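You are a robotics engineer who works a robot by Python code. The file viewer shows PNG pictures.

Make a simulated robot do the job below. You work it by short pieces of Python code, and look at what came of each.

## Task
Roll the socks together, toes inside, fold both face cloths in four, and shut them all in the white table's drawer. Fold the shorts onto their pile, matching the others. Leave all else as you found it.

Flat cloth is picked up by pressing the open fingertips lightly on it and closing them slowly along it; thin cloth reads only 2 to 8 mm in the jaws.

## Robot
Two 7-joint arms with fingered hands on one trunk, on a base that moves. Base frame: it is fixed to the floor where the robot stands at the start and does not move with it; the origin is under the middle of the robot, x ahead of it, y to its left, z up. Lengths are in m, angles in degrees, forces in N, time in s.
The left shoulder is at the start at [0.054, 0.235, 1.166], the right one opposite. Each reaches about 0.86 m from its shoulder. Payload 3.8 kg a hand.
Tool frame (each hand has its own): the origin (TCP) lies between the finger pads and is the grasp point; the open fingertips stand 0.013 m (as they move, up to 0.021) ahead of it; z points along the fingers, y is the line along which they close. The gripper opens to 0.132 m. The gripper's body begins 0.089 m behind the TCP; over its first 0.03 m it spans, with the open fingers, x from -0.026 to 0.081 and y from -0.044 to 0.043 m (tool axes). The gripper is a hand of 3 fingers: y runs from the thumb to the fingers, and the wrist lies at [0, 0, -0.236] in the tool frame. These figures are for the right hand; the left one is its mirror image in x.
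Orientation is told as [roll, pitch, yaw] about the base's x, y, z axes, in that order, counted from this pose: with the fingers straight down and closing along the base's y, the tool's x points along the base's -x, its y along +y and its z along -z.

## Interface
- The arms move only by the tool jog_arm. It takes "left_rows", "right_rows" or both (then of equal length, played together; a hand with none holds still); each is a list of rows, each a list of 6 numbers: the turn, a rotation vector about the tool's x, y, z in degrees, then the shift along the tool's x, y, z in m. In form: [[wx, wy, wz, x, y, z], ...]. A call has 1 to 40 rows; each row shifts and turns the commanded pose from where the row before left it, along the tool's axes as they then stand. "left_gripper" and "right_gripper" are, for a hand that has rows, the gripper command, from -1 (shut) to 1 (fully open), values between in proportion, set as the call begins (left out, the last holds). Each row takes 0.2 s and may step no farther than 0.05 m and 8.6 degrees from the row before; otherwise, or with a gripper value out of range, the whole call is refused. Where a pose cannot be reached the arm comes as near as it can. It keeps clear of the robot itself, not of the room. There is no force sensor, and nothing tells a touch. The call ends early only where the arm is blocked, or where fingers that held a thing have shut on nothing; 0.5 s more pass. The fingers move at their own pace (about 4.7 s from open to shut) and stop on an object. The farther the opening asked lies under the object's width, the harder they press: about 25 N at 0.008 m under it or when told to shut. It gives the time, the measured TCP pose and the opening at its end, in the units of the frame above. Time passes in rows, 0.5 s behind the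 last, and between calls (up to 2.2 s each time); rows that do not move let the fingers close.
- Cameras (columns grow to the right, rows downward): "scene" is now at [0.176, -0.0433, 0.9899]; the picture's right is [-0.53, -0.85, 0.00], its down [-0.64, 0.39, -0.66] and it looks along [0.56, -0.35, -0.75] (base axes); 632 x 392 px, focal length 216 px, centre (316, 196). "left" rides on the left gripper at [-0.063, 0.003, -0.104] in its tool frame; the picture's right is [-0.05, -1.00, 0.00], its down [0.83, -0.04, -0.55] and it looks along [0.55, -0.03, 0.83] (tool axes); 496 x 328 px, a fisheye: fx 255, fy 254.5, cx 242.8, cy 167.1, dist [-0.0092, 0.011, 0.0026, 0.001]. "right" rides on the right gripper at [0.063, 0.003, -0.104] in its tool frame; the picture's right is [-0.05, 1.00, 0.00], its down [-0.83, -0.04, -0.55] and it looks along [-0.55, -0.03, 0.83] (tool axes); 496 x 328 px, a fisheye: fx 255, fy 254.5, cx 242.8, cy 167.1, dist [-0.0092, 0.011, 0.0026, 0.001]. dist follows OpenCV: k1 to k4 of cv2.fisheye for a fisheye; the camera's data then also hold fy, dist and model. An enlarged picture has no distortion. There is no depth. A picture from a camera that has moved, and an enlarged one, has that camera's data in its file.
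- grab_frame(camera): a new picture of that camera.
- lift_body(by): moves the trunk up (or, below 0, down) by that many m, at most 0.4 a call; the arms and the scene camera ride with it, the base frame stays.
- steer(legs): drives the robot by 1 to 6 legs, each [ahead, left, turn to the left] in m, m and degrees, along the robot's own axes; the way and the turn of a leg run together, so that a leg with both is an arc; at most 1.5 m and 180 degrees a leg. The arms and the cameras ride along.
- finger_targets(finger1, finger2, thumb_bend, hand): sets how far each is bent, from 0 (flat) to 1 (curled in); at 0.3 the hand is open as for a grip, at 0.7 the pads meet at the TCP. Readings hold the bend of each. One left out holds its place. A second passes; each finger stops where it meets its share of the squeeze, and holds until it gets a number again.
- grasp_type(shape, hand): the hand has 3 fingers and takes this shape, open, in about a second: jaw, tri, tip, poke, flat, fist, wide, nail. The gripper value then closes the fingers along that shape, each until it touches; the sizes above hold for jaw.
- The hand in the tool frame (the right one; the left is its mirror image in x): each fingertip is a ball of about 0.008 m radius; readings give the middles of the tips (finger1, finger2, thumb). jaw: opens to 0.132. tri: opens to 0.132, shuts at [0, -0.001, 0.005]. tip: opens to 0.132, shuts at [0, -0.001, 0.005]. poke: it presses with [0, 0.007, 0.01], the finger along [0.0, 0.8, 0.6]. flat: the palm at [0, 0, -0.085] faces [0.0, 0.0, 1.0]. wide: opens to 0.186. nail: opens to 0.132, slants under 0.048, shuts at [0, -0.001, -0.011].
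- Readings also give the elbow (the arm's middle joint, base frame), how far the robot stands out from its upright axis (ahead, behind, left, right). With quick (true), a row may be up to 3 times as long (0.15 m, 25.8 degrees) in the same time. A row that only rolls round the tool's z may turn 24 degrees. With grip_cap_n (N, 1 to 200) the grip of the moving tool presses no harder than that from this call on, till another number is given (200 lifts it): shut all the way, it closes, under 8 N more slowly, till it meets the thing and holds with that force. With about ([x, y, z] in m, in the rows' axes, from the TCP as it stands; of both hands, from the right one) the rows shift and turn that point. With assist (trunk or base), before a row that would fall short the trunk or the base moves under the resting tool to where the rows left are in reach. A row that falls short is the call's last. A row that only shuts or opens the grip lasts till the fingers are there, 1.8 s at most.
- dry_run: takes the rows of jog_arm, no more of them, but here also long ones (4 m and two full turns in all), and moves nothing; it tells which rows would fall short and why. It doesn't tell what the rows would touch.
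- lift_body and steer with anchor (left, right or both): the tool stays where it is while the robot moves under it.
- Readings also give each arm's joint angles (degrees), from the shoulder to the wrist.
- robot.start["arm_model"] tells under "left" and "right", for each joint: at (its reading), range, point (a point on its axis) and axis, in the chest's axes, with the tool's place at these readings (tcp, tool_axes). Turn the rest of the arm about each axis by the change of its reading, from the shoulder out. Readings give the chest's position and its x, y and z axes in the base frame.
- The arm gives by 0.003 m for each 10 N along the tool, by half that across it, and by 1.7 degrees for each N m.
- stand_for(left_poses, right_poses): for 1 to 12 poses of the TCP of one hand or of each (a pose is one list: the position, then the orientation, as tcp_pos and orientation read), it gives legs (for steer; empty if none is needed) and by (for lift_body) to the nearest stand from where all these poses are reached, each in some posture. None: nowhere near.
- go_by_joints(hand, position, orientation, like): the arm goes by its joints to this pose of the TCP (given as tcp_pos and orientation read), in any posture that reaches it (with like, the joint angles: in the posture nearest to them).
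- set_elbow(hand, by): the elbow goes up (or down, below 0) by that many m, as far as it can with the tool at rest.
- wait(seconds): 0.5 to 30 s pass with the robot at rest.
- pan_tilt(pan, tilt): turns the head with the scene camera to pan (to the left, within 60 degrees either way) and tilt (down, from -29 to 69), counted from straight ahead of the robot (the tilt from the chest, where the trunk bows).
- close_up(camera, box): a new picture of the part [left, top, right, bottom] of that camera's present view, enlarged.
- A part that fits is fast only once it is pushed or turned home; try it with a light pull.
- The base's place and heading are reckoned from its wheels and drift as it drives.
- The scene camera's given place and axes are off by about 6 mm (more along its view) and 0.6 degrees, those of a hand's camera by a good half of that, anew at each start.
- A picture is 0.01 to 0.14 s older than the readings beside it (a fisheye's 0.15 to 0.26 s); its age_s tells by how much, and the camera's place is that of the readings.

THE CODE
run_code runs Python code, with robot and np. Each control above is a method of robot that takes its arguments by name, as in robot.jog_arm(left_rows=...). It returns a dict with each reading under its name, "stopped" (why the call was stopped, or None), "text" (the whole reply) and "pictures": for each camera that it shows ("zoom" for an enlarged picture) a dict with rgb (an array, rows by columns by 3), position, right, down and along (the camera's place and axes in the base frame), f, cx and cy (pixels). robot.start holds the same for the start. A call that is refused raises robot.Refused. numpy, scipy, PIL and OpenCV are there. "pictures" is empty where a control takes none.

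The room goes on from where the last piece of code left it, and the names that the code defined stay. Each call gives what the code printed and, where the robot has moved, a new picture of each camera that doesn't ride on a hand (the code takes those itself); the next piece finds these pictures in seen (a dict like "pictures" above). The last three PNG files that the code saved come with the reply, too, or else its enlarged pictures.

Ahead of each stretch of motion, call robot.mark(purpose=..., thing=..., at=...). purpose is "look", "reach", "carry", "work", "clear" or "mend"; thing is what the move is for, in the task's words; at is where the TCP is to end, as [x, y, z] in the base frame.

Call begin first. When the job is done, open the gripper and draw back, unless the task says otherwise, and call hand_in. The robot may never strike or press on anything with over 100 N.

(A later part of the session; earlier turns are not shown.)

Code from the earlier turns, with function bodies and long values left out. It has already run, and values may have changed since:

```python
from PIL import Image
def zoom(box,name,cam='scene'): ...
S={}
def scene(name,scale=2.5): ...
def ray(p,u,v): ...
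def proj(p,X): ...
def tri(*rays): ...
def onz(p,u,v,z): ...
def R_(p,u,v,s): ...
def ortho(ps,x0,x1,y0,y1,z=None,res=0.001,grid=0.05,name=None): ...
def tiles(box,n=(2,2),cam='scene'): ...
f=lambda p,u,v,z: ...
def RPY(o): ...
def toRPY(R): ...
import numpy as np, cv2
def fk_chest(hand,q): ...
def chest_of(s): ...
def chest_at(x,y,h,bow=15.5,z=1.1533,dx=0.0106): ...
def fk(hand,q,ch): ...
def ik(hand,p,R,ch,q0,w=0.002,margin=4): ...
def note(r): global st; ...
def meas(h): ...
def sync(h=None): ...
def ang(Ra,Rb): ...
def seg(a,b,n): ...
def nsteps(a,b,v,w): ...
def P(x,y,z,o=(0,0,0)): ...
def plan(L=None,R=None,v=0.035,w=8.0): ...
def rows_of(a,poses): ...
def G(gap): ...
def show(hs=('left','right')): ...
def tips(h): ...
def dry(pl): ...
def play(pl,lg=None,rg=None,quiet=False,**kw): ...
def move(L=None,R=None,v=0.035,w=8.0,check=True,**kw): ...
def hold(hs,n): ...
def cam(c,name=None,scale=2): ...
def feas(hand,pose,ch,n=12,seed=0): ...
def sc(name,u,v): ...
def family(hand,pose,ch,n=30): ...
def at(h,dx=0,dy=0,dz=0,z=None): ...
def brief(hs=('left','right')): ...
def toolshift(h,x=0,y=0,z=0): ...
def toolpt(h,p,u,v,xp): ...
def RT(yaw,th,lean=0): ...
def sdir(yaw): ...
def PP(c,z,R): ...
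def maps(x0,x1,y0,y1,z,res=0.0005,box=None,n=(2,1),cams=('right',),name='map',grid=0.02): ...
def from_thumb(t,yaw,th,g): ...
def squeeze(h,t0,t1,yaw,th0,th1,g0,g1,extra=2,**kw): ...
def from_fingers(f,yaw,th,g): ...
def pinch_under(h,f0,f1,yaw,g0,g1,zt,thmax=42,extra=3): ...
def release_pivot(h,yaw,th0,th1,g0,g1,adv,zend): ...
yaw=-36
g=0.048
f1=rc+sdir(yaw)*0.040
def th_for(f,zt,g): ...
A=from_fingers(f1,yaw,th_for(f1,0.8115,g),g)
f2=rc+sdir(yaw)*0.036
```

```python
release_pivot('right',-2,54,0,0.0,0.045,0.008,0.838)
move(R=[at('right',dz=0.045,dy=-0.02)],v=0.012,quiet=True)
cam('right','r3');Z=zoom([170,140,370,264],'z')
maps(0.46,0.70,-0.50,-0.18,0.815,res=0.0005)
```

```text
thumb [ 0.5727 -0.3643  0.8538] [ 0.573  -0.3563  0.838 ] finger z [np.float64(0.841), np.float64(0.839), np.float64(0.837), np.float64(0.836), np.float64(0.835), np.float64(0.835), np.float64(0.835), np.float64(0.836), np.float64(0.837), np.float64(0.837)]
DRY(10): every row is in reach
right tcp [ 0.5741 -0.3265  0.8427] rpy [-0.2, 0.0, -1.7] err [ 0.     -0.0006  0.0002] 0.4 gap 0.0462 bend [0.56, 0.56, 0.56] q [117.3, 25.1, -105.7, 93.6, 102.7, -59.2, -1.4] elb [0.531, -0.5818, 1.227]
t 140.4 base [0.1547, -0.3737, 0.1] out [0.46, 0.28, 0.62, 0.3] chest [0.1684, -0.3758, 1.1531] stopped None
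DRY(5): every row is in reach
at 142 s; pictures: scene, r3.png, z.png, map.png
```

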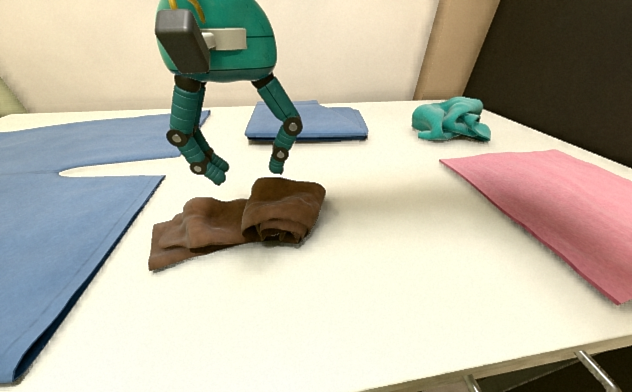

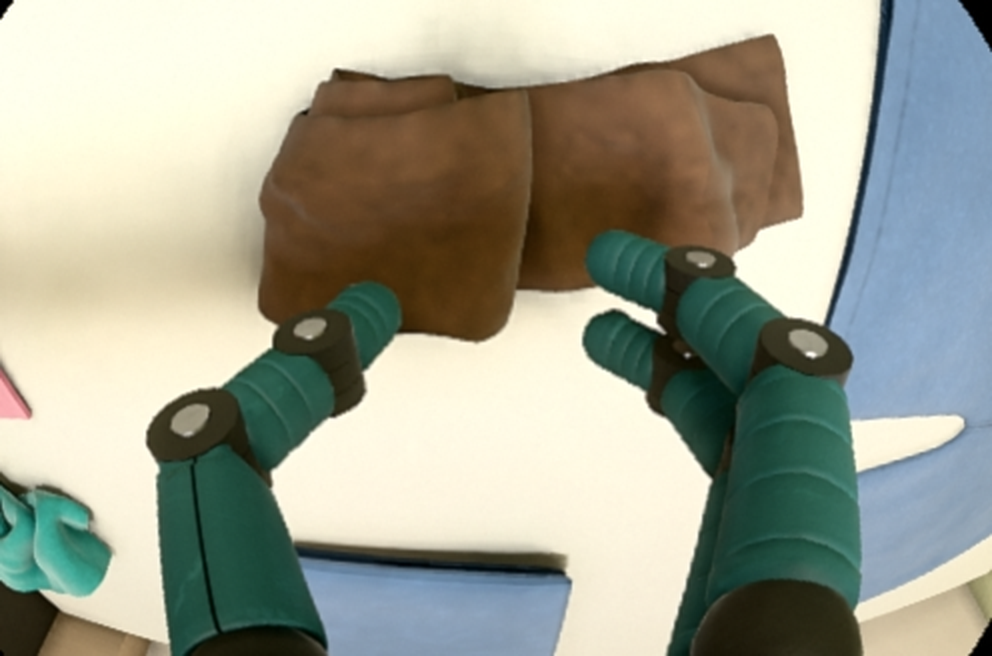

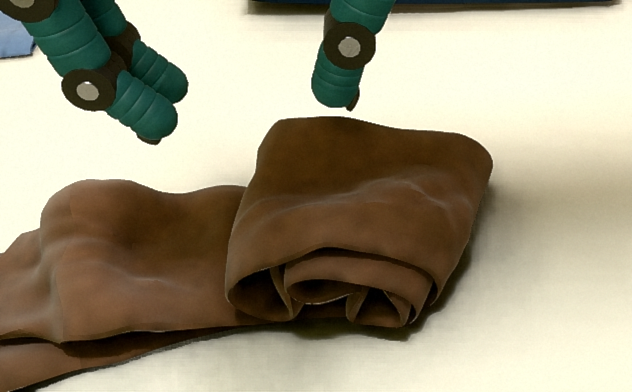

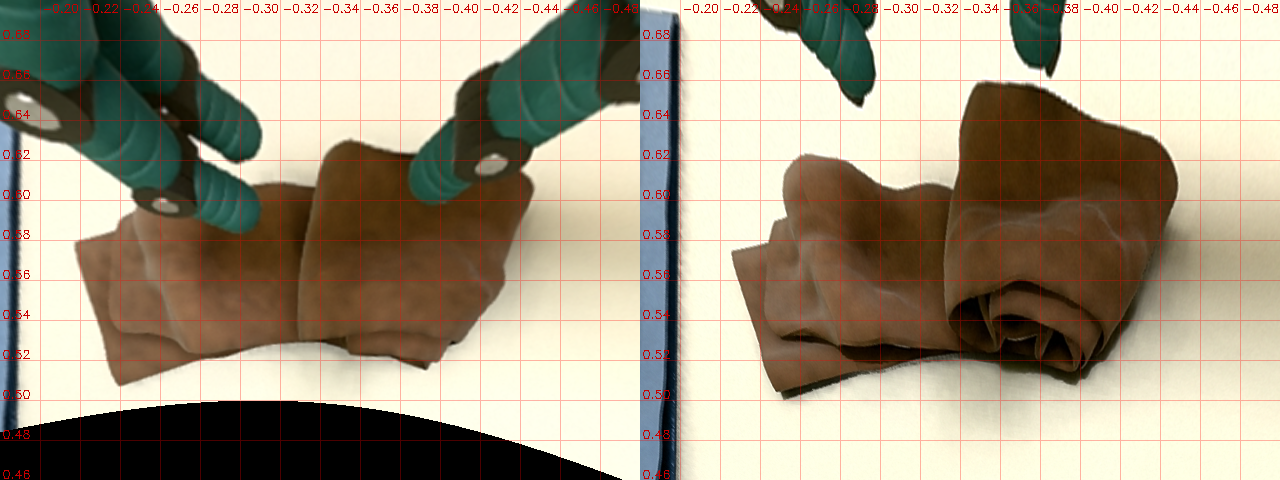

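```python
robot.mark(purpose="work",thing="socks (roll from the toes)",at=[0.56,-0.27,0.855])
yaw=-20; rc=np.array([0.563,-0.427,0.0]); g=0.056
f1=rc+sdir(yaw)*0.050; f1[2]=0.843
A=from_fingers(f1,yaw,th_for(f1,0.8105,g),g)
move(L=[P(0.52,-0.15,0.92),P(0.56,-0.33,0.905,RT(-12,-10)),PP(A[0],0.875,RT(yaw,-22))],R=[P(0.56,-0.50,0.92,RT(-20,0)),P(0.54,-0.70,0.92,RT(-45,0)),P(0.54,-0.74,0.92,RT(-60,0))],v=0.03,w=7,lg=G(g),rg=G(0.09))
cam('left','l3');Z=zoom([170,140,370,264],'z')
maps(0.46,0.70,-0.50,-0.18,0.82,res=0.0005,cams=('left',))
```

```text
DRY(16): every row is in reach
left tcp [ 0.5697 -0.4126  0.8752] rpy [22.0, 0.1, -19.8] err [ 0.0014 -0.0002  0.0002] 0.2 gap 0.0559 bend [0.53, 0.53, 0.53] q [107.3, 15.4, -87.1, 87.4, -94.6, 97.6, -15.9] elb [0.529, -0.2059, 1.1639]
right tcp [ 0.541  -0.7394  0.9202] rpy [-0.2, 0.0, -60.0] err [0.001  0.0006 0.0002] 0.2 gap 0.0869 bend [0.43, 0.43, 0.44] q [124.2, 97.8, -121.6, 121.7, 98.9, -66.6, 11.4] elb [0.3169, -0.8989, 1.2711]
t 145.7 base [0.1548, -0.3736, 0.1] out [0.48, 0.28, 0.31, 0.6] chest [0.1684, -0.3751, 1.1536] stopped None
at 146 s; pictures: scene, l3.png, z.png, map.png
```

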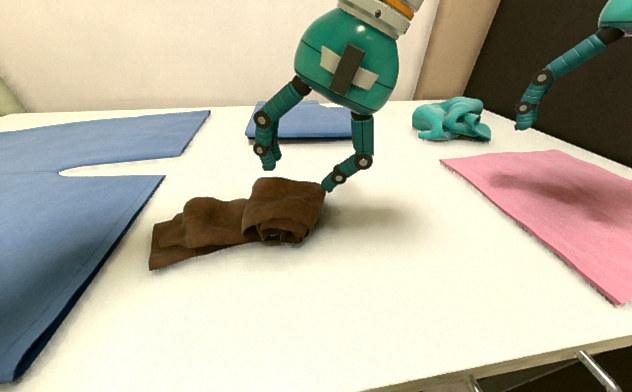

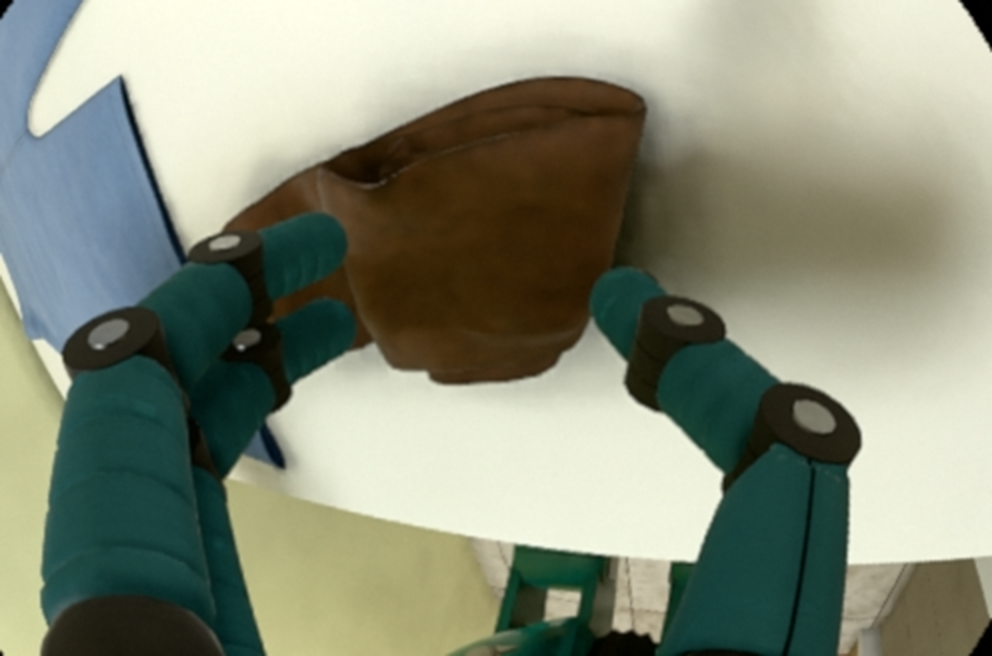

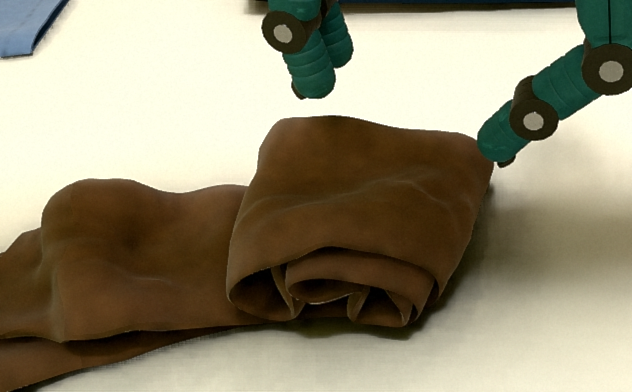

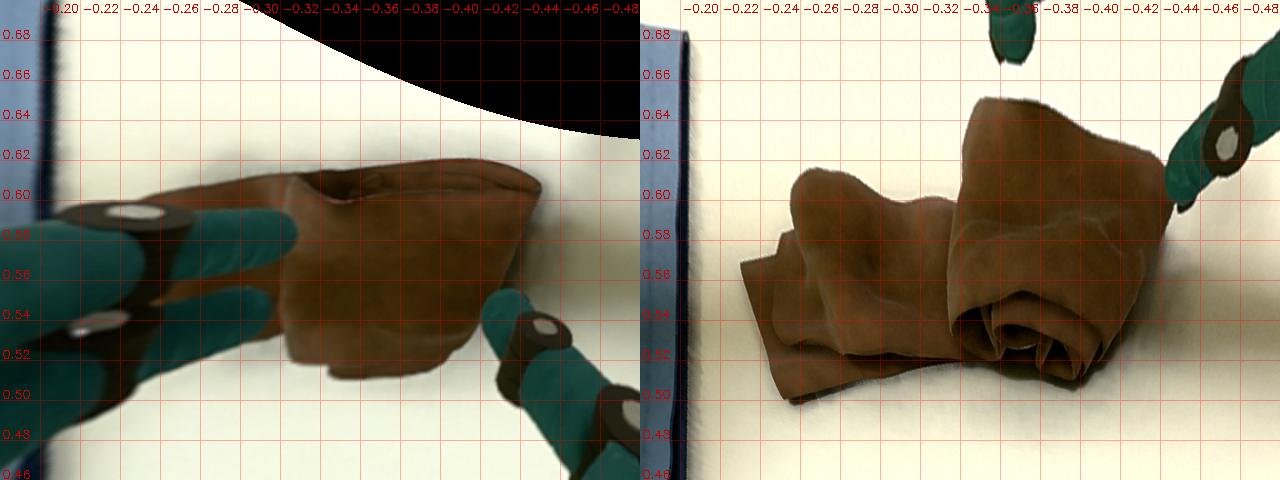

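```python
move(L=[A],v=0.010,quiet=True); print(tips('left')); brief(('left',))
f2=rc+sdir(yaw)*0.046; f2[2]=0.829
pinch_under('left',f1,f2,yaw,g,0.003,0.8105); print(tips('left'))
Z=zoom([170,140,370,264],'z0')
move(L=[P(0.577,-0.385,0.856,RT(-15,-10)),P(0.577,-0.352,0.880,RT(-4,22))],v=0.012,w=6.5)
cam('left','l3');Z=zoom([150,130,350,254],'z')
```

```text
DRY(5): every row is in reach
[[ 0.5927 -0.3849  0.8434]
 [ 0.5696 -0.3775  0.8434]
 [ 0.5592 -0.4433  0.8118]]
left z 0.8318 err [ 0.0014 -0.001   0.0004] gap 0.0559 tipsz [0.0049 0.0047 0.0038] tipsy [ 0.0362  0.0354 -0.0373] rpy [26.4, 0.3, -19.7]
DRY(13): every row is in reach
left tcp [ 0.5765 -0.3943  0.8263] rpy [42.1, 0.0, -19.9] err [ 0.0013 -0.0007 -0.0001] 0.1 gap 0.0062 bend [0.67, 0.68, 0.67] q [111.3, 0.4, -105.5, 72.8, -91.5, 99.3, -15.6] elb [0.5019, -0.2851, 1.1508]
t 150.4 base [0.1547, -0.3737, 0.1] out [0.48, 0.28, 0.32, 0.6] chest [0.1688, -0.3758, 1.1526] stopped None
[[ 0.5927 -0.3852  0.8304]
 [ 0.5695 -0.378   0.8295]
 [ 0.5739 -0.4012  0.816 ]]
DRY(11): every row is in reach
left tcp [ 0.579  -0.3528  0.8807] rpy [-22.0, 0.0, -3.8] err [ 0.002  -0.0008  0.0007] 0.2 gap 0.0062 bend [0.68, 0.69, 0.68] q [94.2, 53.7, -81.2, 111.5, -87.1, 58.0, -18.0] elb [0.4971, 0.0151, 1.1578]
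t 153.2 base [0.1547, -0.3737, 0.1] out [0.51, 0.28, 0.46, 0.6] chest [0.1689, -0.3758, 1.1526] stopped None
at 153 s; pictures: scene, z0.png, l3.png, z.png
```

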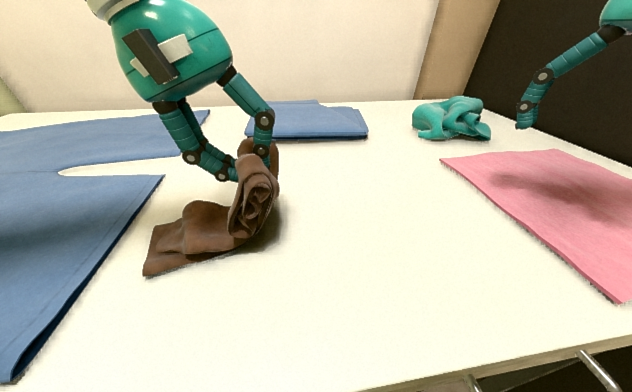

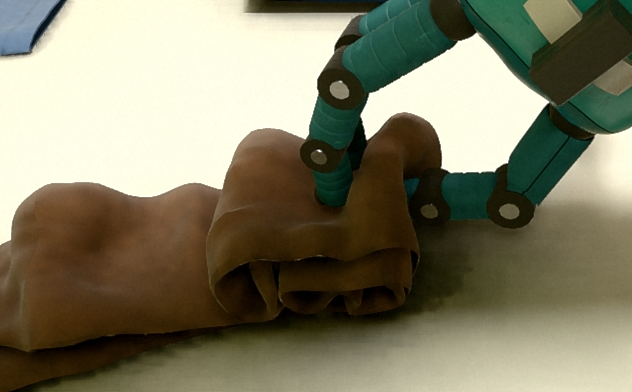

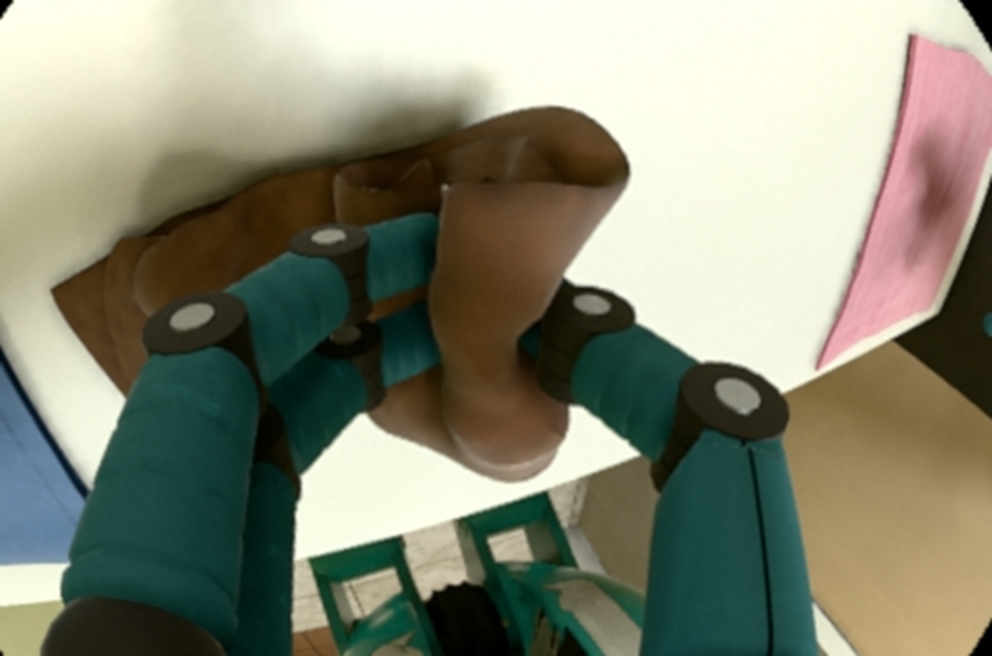

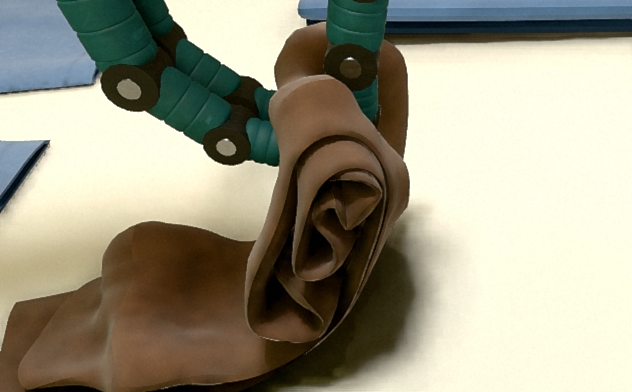

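```python
move(L=[P(0.570,-0.315,0.874,RT(6,46)),P(0.561,-0.288,0.860,RT(13,62)),P(0.559,-0.282,0.848,RT(15,66))],v=0.010,w=6.5)
cam('left','l3');Z=zoom([110,140,330,276],'z')
```

```text
DRY(10): every row is in reach
left tcp [ 0.561  -0.2826  0.8483] rpy [-66.1, 0.1, 14.8] err [ 0.002  -0.0006  0.0003] 0.2 gap 0.0062 bend [0.69, 0.69, 0.68] q [40.3, 70.7, -53.1, 117.7, -56.1, 20.1, -70.2] elb [0.325, 0.145, 1.04]
t 155.7 base [0.1547, -0.3737, 0.1] out [0.46, 0.28, 0.59, 0.6] chest [0.1689, -0.3757, 1.1526] stopped None
at 156 s; pictures: scene, l3.png, z.png
```

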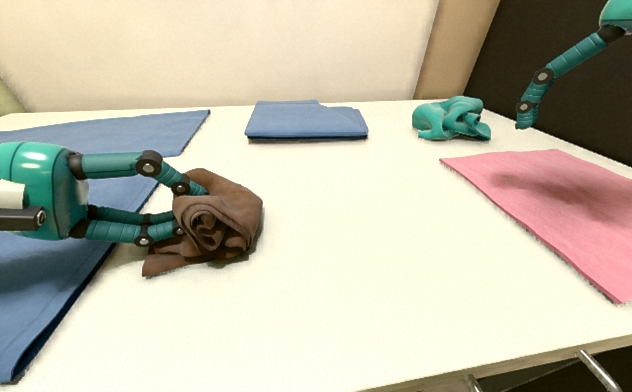

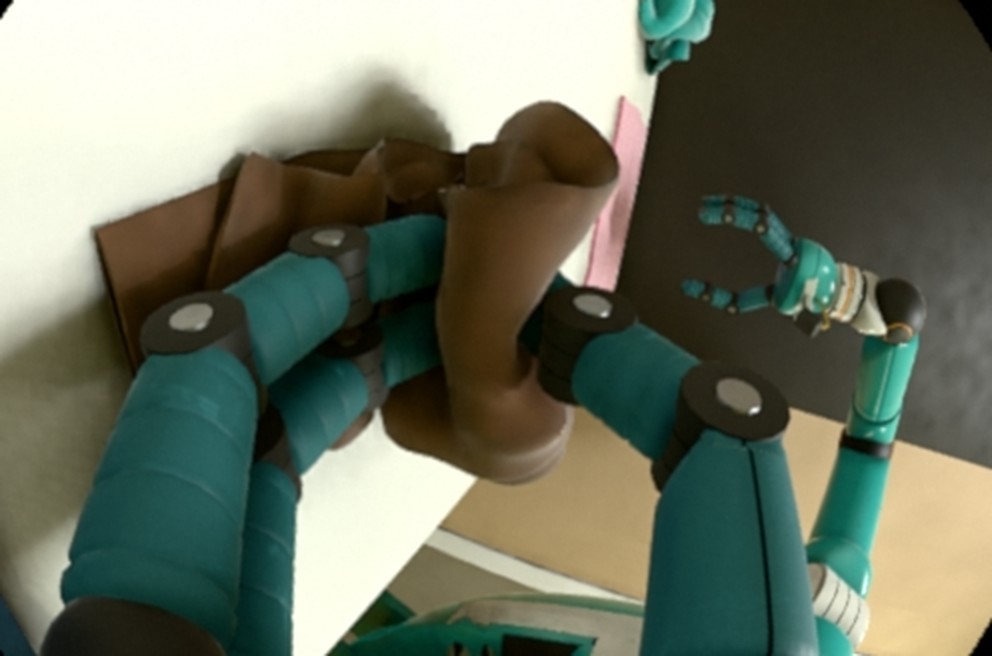

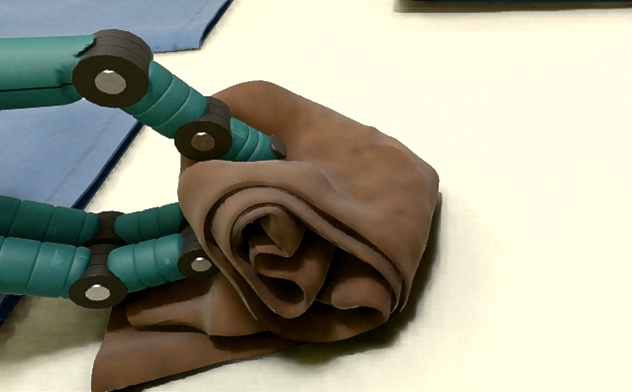

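```python
release_pivot('left',15,66,-4,0.004,0.05,0.022,0.850)
Z=zoom([110,140,330,276],'z0')
```

```text
thumb [ 0.5611 -0.2899  0.8553] [ 0.5554 -0.2686  0.85  ] finger z [np.float64(0.838), np.float64(0.835), np.float64(0.833), np.float64(0.833), np.float64(0.833), np.float64(0.835), np.float64(0.838), np.float64(0.842), np.float64(0.848), np.float64(0.854)]
DRY(10): every row is in reach
left tcp [ 0.5489 -0.2375  0.8569] rpy [4.0, 0.0, 15.1] err [ 0.0019 -0.0003  0.0001] 0.1 gap 0.0497 bend [0.55, 0.55, 0.55] q [101.9, 56.7, -93.7, 118.8, -92.1, 73.7, 8.3] elb [0.4922, 0.02, 1.1972]
t 158.8 base [0.1547, -0.3737, 0.1] out [0.48, 0.28, 0.47, 0.6] chest [0.1679, -0.3753, 1.1536] stopped None
at 159 s; pictures: scene, z0.png
```

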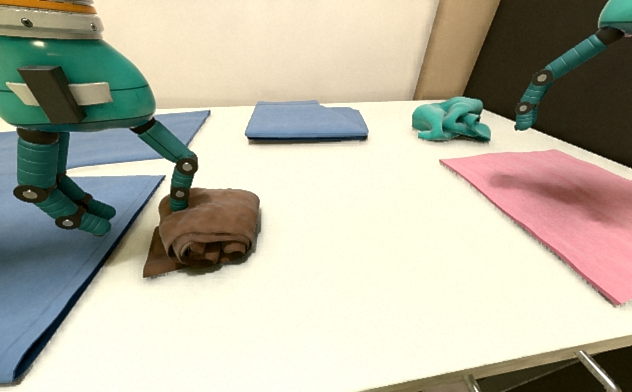

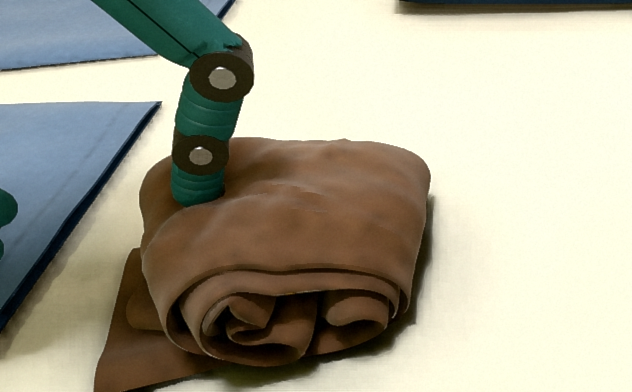

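```python
robot.mark(purpose="clear",thing="sock roll",at=[0.55,-0.24,0.93])
move(L=[at('left',dz=0.03),P(0.56,-0.245,0.93,RT(15,0))],v=0.015,quiet=True)
cam('left','l3');Z=zoom([110,150,310,274],'z')
cam('right','r3')
```

```text
DRY(6): every row is in reach
at 161 s; pictures: scene, l3.png, z.png, r3.png
```

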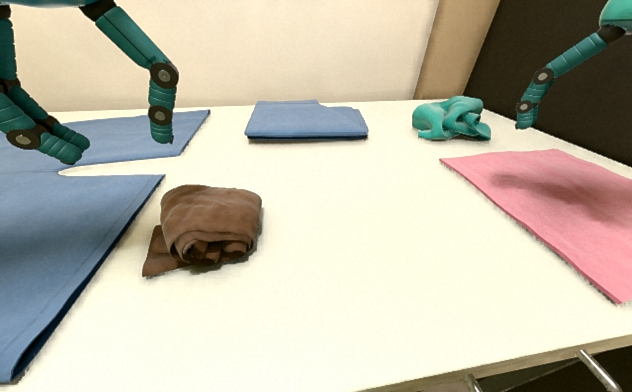

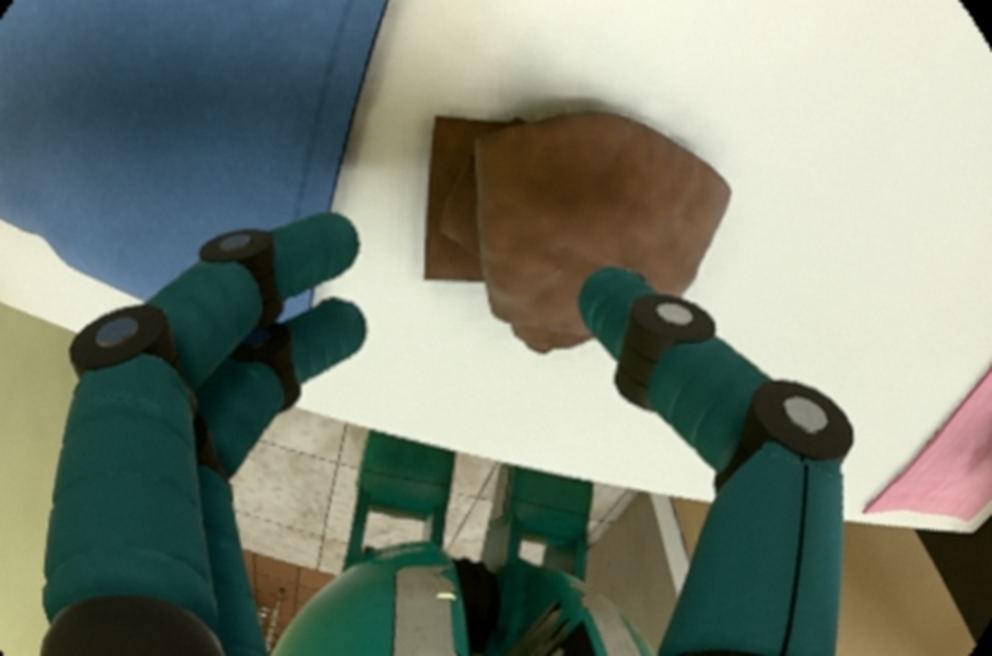

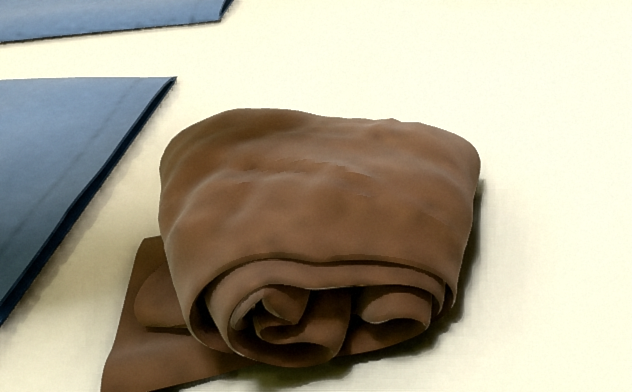

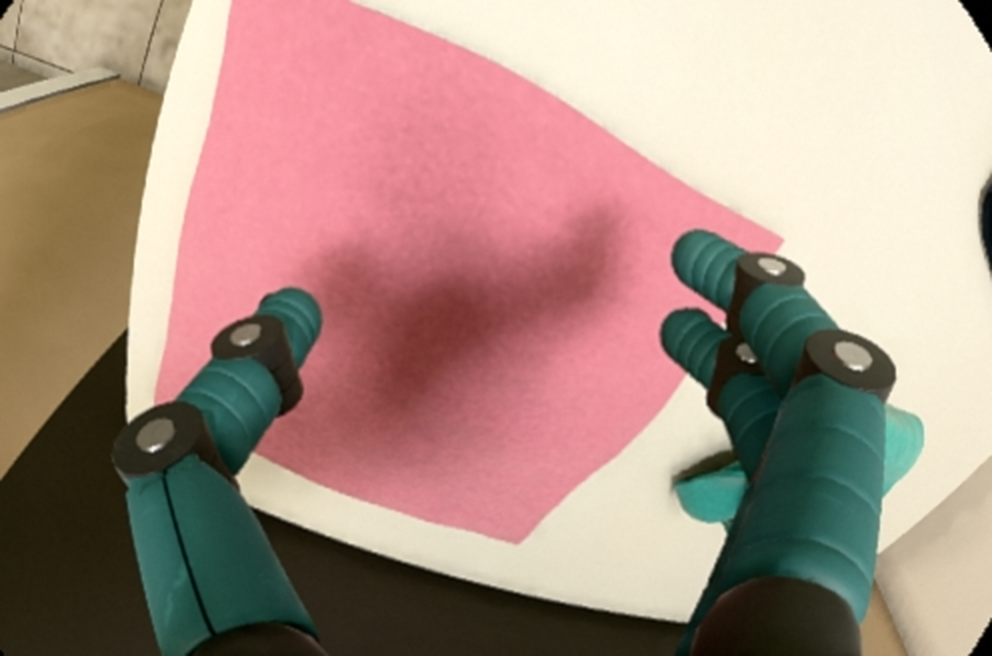

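```python
robot.mark(purpose="reach",thing="pink face cloth",at=[0.556,-0.728,0.82])
move(R=[P(0.556,-0.728,0.86,RT(-85,0)),P(0.556,-0.728,0.826,RT(-88,0)),P(0.556,-0.728,0.8205,RT(-88,0))],v=[0.02,0.012,0.003],rg=G(0.10)); brief(('right',))
```

```text
DRY(9): every row is in reach
right tcp [ 0.557  -0.7283  0.8208] rpy [0.1, -0.1, -87.8] err [ 0.001  -0.0003  0.0003] 0.2 gap 0.0977 bend [0.4, 0.4, 0.41] q [110.4, 86.1, -123.4, 116.3, 90.8, -51.0, 45.4] elb [0.3779, -0.879, 1.2439]
t 162.6 base [0.1548, -0.3737, 0.1] out [0.49, 0.28, 0.48, 0.58] chest [0.1687, -0.3756, 1.1526] stopped None
right z 0.8208 err [ 0.001  -0.0003  0.0003] gap 0.0977 tipsz [0.0047 0.0044 0.0047] tipsy [ 0.0577  0.0573 -0.0593] rpy [0.1, -0.1, -87.8]
at 163 s; pictures: scene
```

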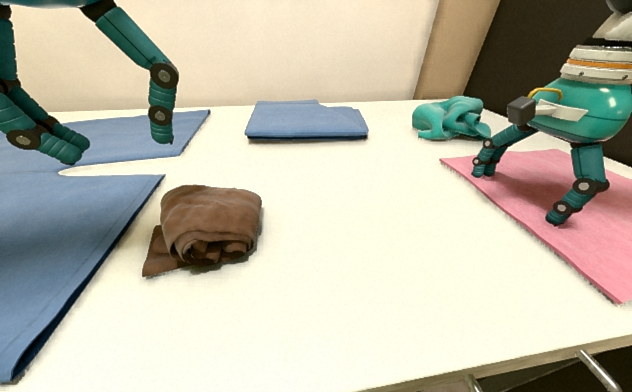

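```python
robot.mark(purpose="carry",thing="pink face cloth",at=[0.60,-0.44,0.82])
move(R=[at('right',z=0.8185)],v=0.003,quiet=True,check=False); brief(('right',))
move(R=[P(0.600,-0.440,0.8180,RT(-88,0))],L=[P(0.67,-0.22,0.92,RT(80,0))],v=0.016,lg=G(0.03)); 
cam('right','r3')
maps(0.38,0.80,-0.76,-0.32,0.808,res=0.0007,cams=())
```

```text
right z 0.8200 err [ 0.0012 -0.0005  0.0015] gap 0.0996 tipsz [0.0047 0.0057 0.0047] tipsy [ 0.0577  0.0584 -0.0593] rpy [0.2, -0.1, -87.8]
DRY(19): every row is in reach
left tcp [ 0.6717 -0.2208  0.9197] rpy [0.2, 0.0, 80.3] err [ 0.0017 -0.0008 -0.0003] 0.4 gap 0.0308 bend [0.61, 0.61, 0.61] q [107.6, 56.4, -91.2, 93.8, -79.2, 76.2, 48.2] elb [0.494, 0.0099, 1.2221]
right tcp [ 0.5997 -0.4393  0.8198] rpy [0.1, -0.1, -87.9] err [-0.0003  0.0007  0.0018] 0.2 gap 0.0986 bend [0.4, 0.4, 0.4] q [112.3, 41.4, -109.4, 102.2, 96.2, -56.3, 77.8] elb [0.5268, -0.6789, 1.2191]
t 167.3 base [0.1548, -0.3737, 0.1] out [0.58, 0.28, 0.46, 0.37] chest [0.1687, -0.3757, 1.1524] stopped None
at 167 s; pictures: scene, r3.png, map.png
```

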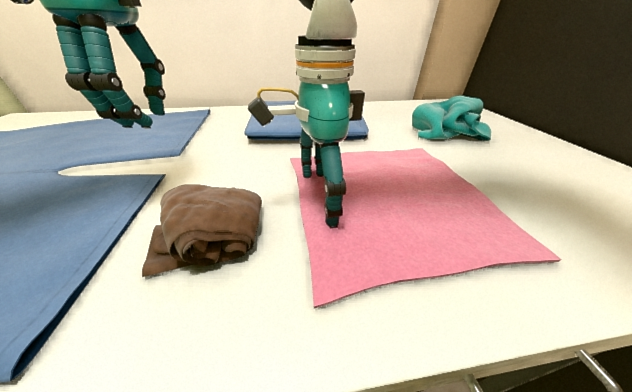

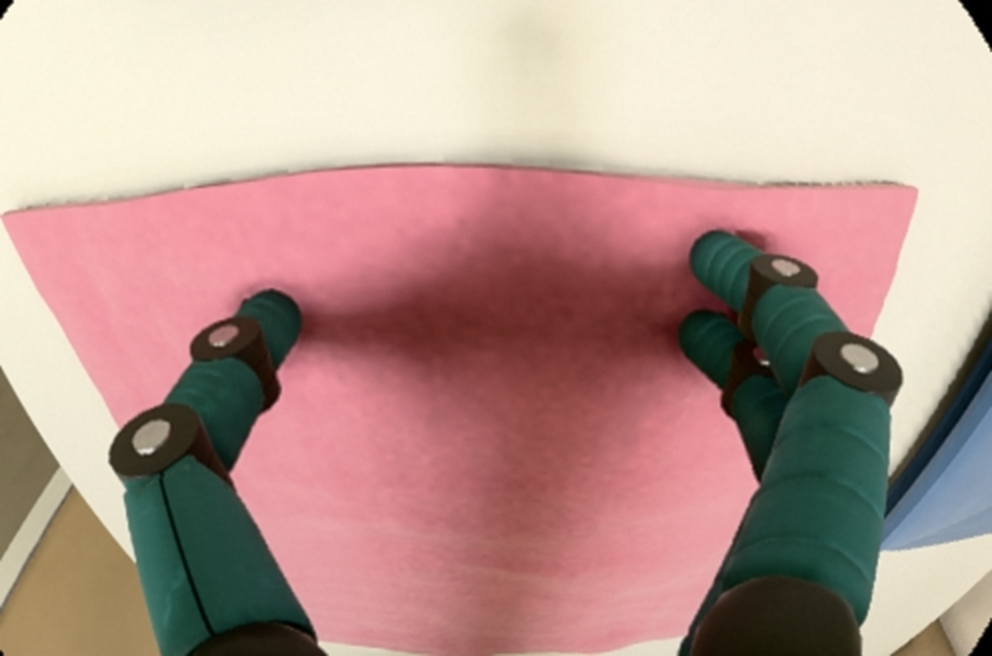

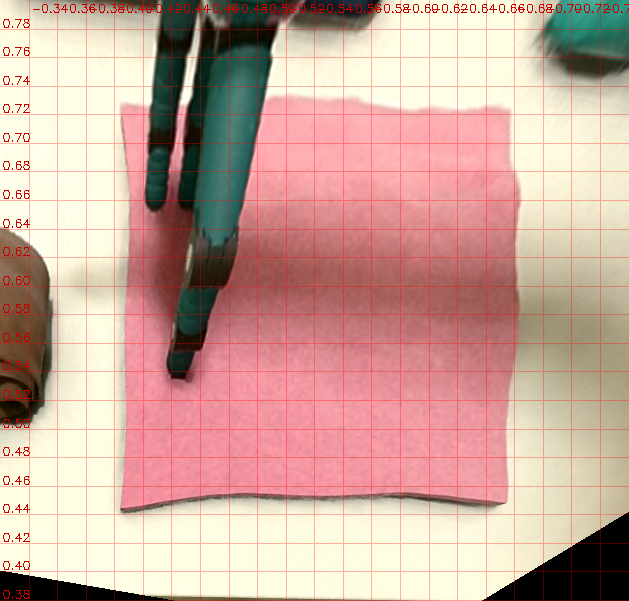

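```python
robot.mark(purpose="reach",thing="pink face cloth",at=[0.71,-0.645,0.82])
move(R=[at('right',dz=0.025),P(0.69,-0.61,0.855,RT(-90,0)),P(0.709,-0.645,0.842,RT(-90,0))],L=[P(0.675,-0.23,0.92,RT(85,0)),P(0.70,-0.39,0.89,RT(90,0)),P(0.709,-0.436,0.842,RT(90,0))],v=0.02,rg=G(0.03))
cam('left','l3');cam('right','r3')
maps(0.62,0.78,-0.72,-0.36,0.808,res=0.0006,cams=('left','right'))
dry(plan(L=[P(0.696,-0.436,0.816,RT(90,0)),P(0.60,-0.436,0.93,RT(90,15)),P(0.47,-0.436,0.835,RT(90,35))],R=[P(0.696,-0.645,0.819,RT(-90,0)),P(0.60,-0.645,0.93,RT(-90,-15)),P(0.47,-0.645,0.835,RT(-90,-35))]))
```

```text
DRY(16): every row is in reach
left tcp [ 0.7106 -0.4363  0.8424] rpy [0.0, -0.1, 90.0] err [ 0.0016 -0.0003  0.0004] 0.1 gap 0.0308 bend [0.61, 0.61, 0.61] q [106.0, 13.7, -92.3, 50.2, -78.7, 75.0, 56.7] elb [0.5279, -0.2121, 1.151]
right tcp [ 0.7089 -0.6447  0.8424] rpy [-0.1, -0.2, -89.8] err [-0.0001  0.0003  0.0004] 0.3 gap 0.0292 bend [0.61, 0.61, 0.61] q [105.9, 60.8, -108.9, 82.9, 106.7, -61.5, 37.9] elb [0.4831, -0.7849, 1.214]
t 171.1 base [0.1547, -0.3737, 0.1] out [0.62, 0.28, 0.31, 0.49] chest [0.1682, -0.3756, 1.1531] stopped None
DRY(11): left hand would fall short: row 11 (row 11: the arm would meet the robot's body; short by 0.032 m and 4.0 degrees; the last pose is in reach with the trunk moved by -0.15 m; with assist the robot looks for a place from which the rows are in reach) | right hand would fall short: row 9, 10, 11 (row 9: joint 4 at its end (1 is at the shoulder); short by 0.028 m and 4.0 degrees; the last pose is in reach with the trunk moved by -0.35 m; with assist the robot looks for a place from which the rows are in reach)
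at 171 s; pictures: scene, l3.png, r3.png, map.png
```

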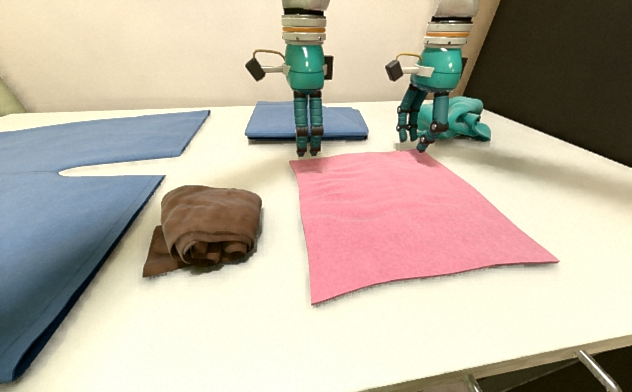

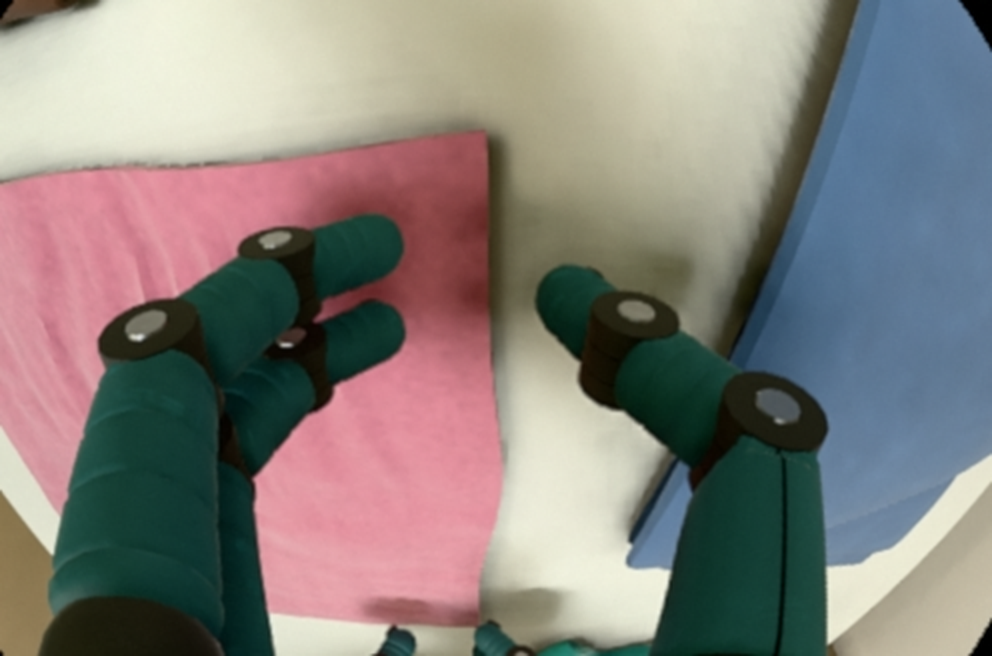

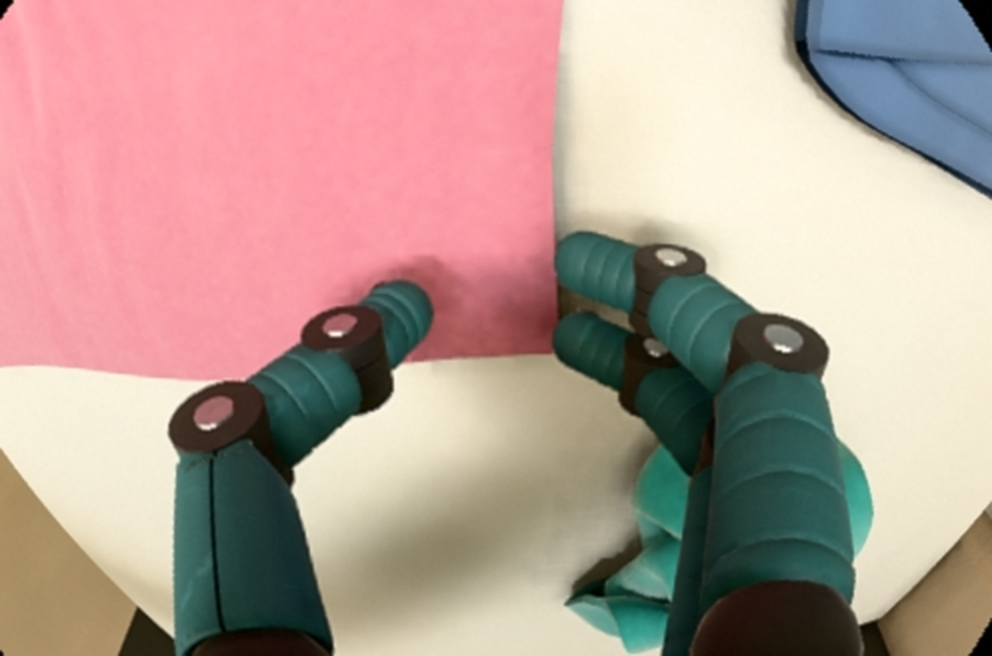

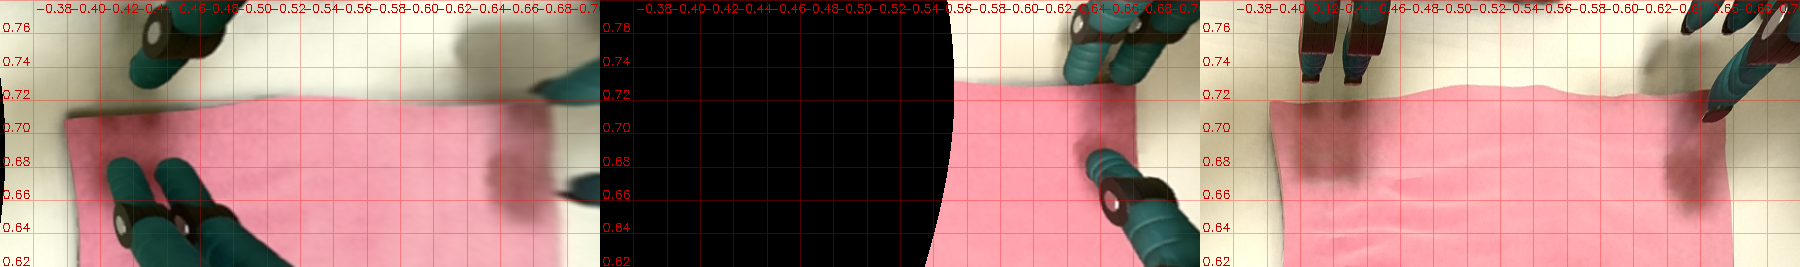

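```python
for th in (15,20,25):
    dry(plan(L=[P(0.696,-0.436,0.816,RT(90,0)),P(0.58,-0.436,0.92,RT(90,8)),P(0.50,-0.436,0.885,RT(90,th-3)),P(0.468,-0.436,0.83,RT(90,th))],R=[P(0.696,-0.645,0.819,RT(-90,0)),P(0.58,-0.645,0.92,RT(-90,-8)),P(0.50,-0.645,0.885,RT(-90,-th+3)),P(0.468,-0.645,0.83,RT(-90,-th))]))
for h in ('left','right'):
    p=S[h[0]+'3']; im=cv2.resize(p['rgb'],None,fx=3,fy=3,interpolation=cv2.INTER_CUBIC)
    for t in tips(h):
        u=(proj(p,t)+.5)*3-.5; rr=0.008/np.linalg.norm(t-p['position'])*255*3
        cv2.circle(im,(int(u[0]),int(u[1])),int(rr),(255,255,0),1)
    Image.fromarray(im[250:650,400:1100]).resize((1400,800)).save('ov'+h+'.png')
```

```text
DRY(11): right hand would fall short: row 10, 11 (row 10: joint 3, 4 at its end (1 is at the shoulder); short by 0.027 m and 2.0 degrees; another posture of the arm reaches the last pose; with assist the robot looks for a place from which the rows are in reach)
DRY(11): right hand would fall short: row 9, 10, 11 (row 9: joint 4 at its end (1 is at the shoulder); short by 0.017 m and 2.0 degrees; the last pose is in reach with the trunk moved by -0.3 m; with assist the robot looks for a place from which the rows are in reach)
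DRY(11): left hand would fall short: row 11 (row 11: the arm would meet the robot's body; short by 0.011 m and 1.0 degrees; the last pose is in reach with the trunk moved by -0.05 m; with assist the robot looks for a place from which the rows are in reach) | right hand would fall short: row 9, 10, 11 (row 9: joint 4 at its end (1 is at the shoulder); short by 0.028 m and 4.0 degrees; the last pose is in reach with the trunk moved by -0.35 m; with assist the robot looks for a place from which the rows are in reach)
at 171 s; pictures: scene, ovleft.png, ovright.png
```

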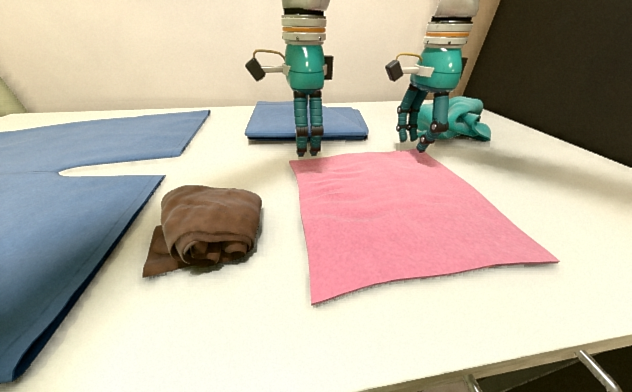

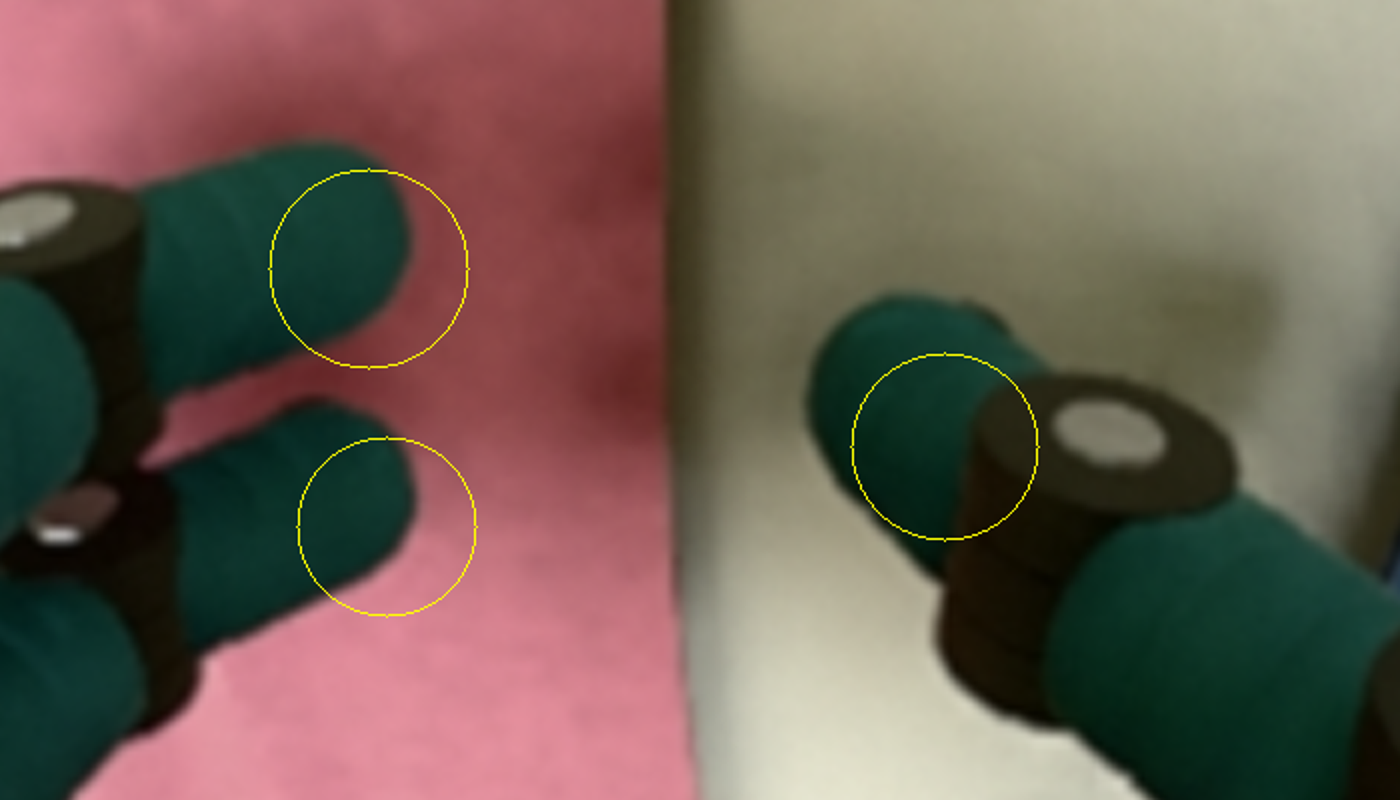

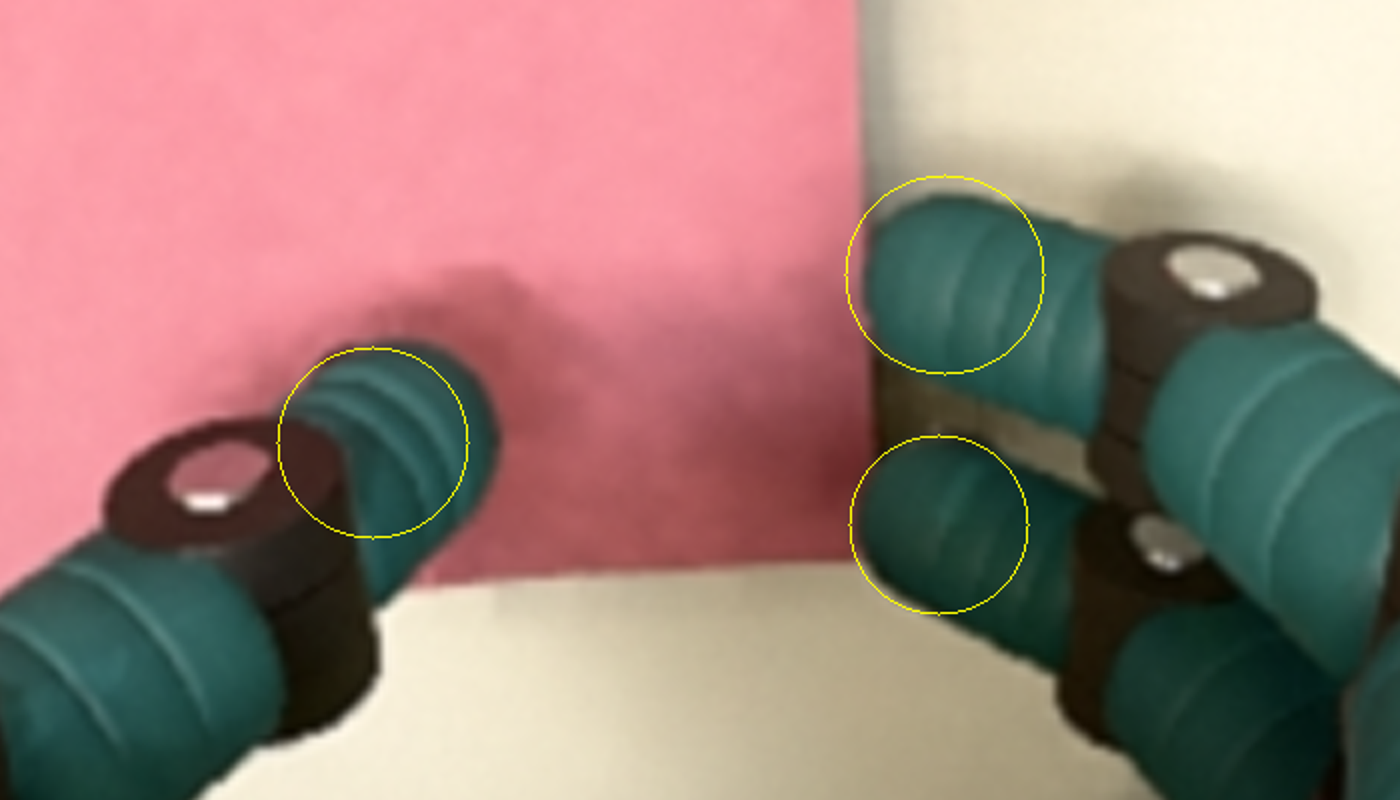

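```python
CORR={'left':(0.0044,0.0035),'right':(-0.0017,-0.0004),'scene':(0,0)}
def fix(p,c):
    p=dict(p); a,b=CORR[c]; p['position']=np.array(p['position'])+a*np.array(p['right'])+b*np.array(p['down']); return p
def cam(c,name=None,scale=2):
    p=fix(robot.grab_frame(camera=c)['pictures'][c],c)
    if name:
        h,w=p['rgb'].shape[:2]
        Image.fromarray(p['rgb']).resize((int(w*scale),int(h*scale)),Image.LANCZOS).save(name+'.png'); S[name]=p
    return p
def zoom(box,name,cam='scene'):
    p=fix(robot.close_up(camera=cam,box=[int(b) for b in box])['pictures']['zoom'],cam)
    if name: Image.fromarray(p['rgb']).save(name+'.png')
    return p
for th,ln in ((20,22),(22,30)):
    dry(plan(L=[P(0.696,-0.436,0.816,RT(90,0)),P(0.58,-0.436,0.92,RT(90,8)),P(0.50,-0.436,0.885,RT(90,th-3)),P(0.468,-0.436,0.83,RT(90,th))],R=[P(0.696,-0.645,0.819,RT(-90,0)),P(0.58,-0.645,0.92,RT(-90,-8,10)),P(0.50,-0.645,0.885,RT(-90,-th+5,ln)),P(0.468,-0.645,0.83,RT(-90,-th,ln))]))
```

```text
DRY(11): every row is in reach
DRY(11): every row is in reach
at 171 s; pictures: scene
```

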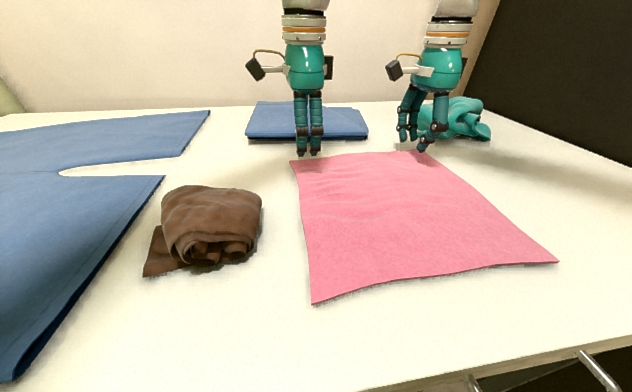

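```python
move(L=[P(0.704,-0.434,0.822,RT(90,-4)),P(0.704,-0.434,0.8138,RT(90,-4))],R=[P(0.714,-0.648,0.825,RT(-90,4)),P(0.714,-0.648,0.8168,RT(-90,4))],v=[0.008,0.003],quiet=True); brief()
pl=plan(L=[at('left',dx=-0.012)],R=[at('right',dx=-0.012)],v=0.0024)
for h in pl: pl[h]+=[pl[h][-1]]*4
play(pl,lg=-1,rg=-1,quiet=True); brief()
cam('left','l3');cam('right','r3');Z=zoom([270,110,470,200],'z')
```

```text
DRY(6): every row is in reach
left z 0.8162 err [ 0.0016 -0.0009  0.0024] gap 0.0311 tipsz [0.005  0.0047 0.0035] tipsy [ 0.0234  0.023  -0.0239] rpy [3.9, 0.2, 90.1]
right z 0.8197 err [0.0008 0.0006 0.0029] gap 0.0294 tipsz [0.0055 0.0058 0.0039] tipsy [ 0.0218  0.0218 -0.0236] rpy [-3.9, -0.1, -89.8]
left z 0.8168 err [ 0.0009 -0.0012  0.003 ] gap 0.0 tipsz [0.0055 0.0056 0.005 ] tipsy [ 0.0066  0.0075 -0.0064] rpy [4.1, 0.3, 90.0]
right z 0.8192 err [-0.0005  0.0012  0.0024] gap 0.0 tipsz [0.0062 0.0054 0.0036] tipsy [ 0.0063  0.0057 -0.0076] rpy [-4.1, -0.1, -89.8]
at 175 s; pictures: scene, l3.png, r3.png, z.png
```

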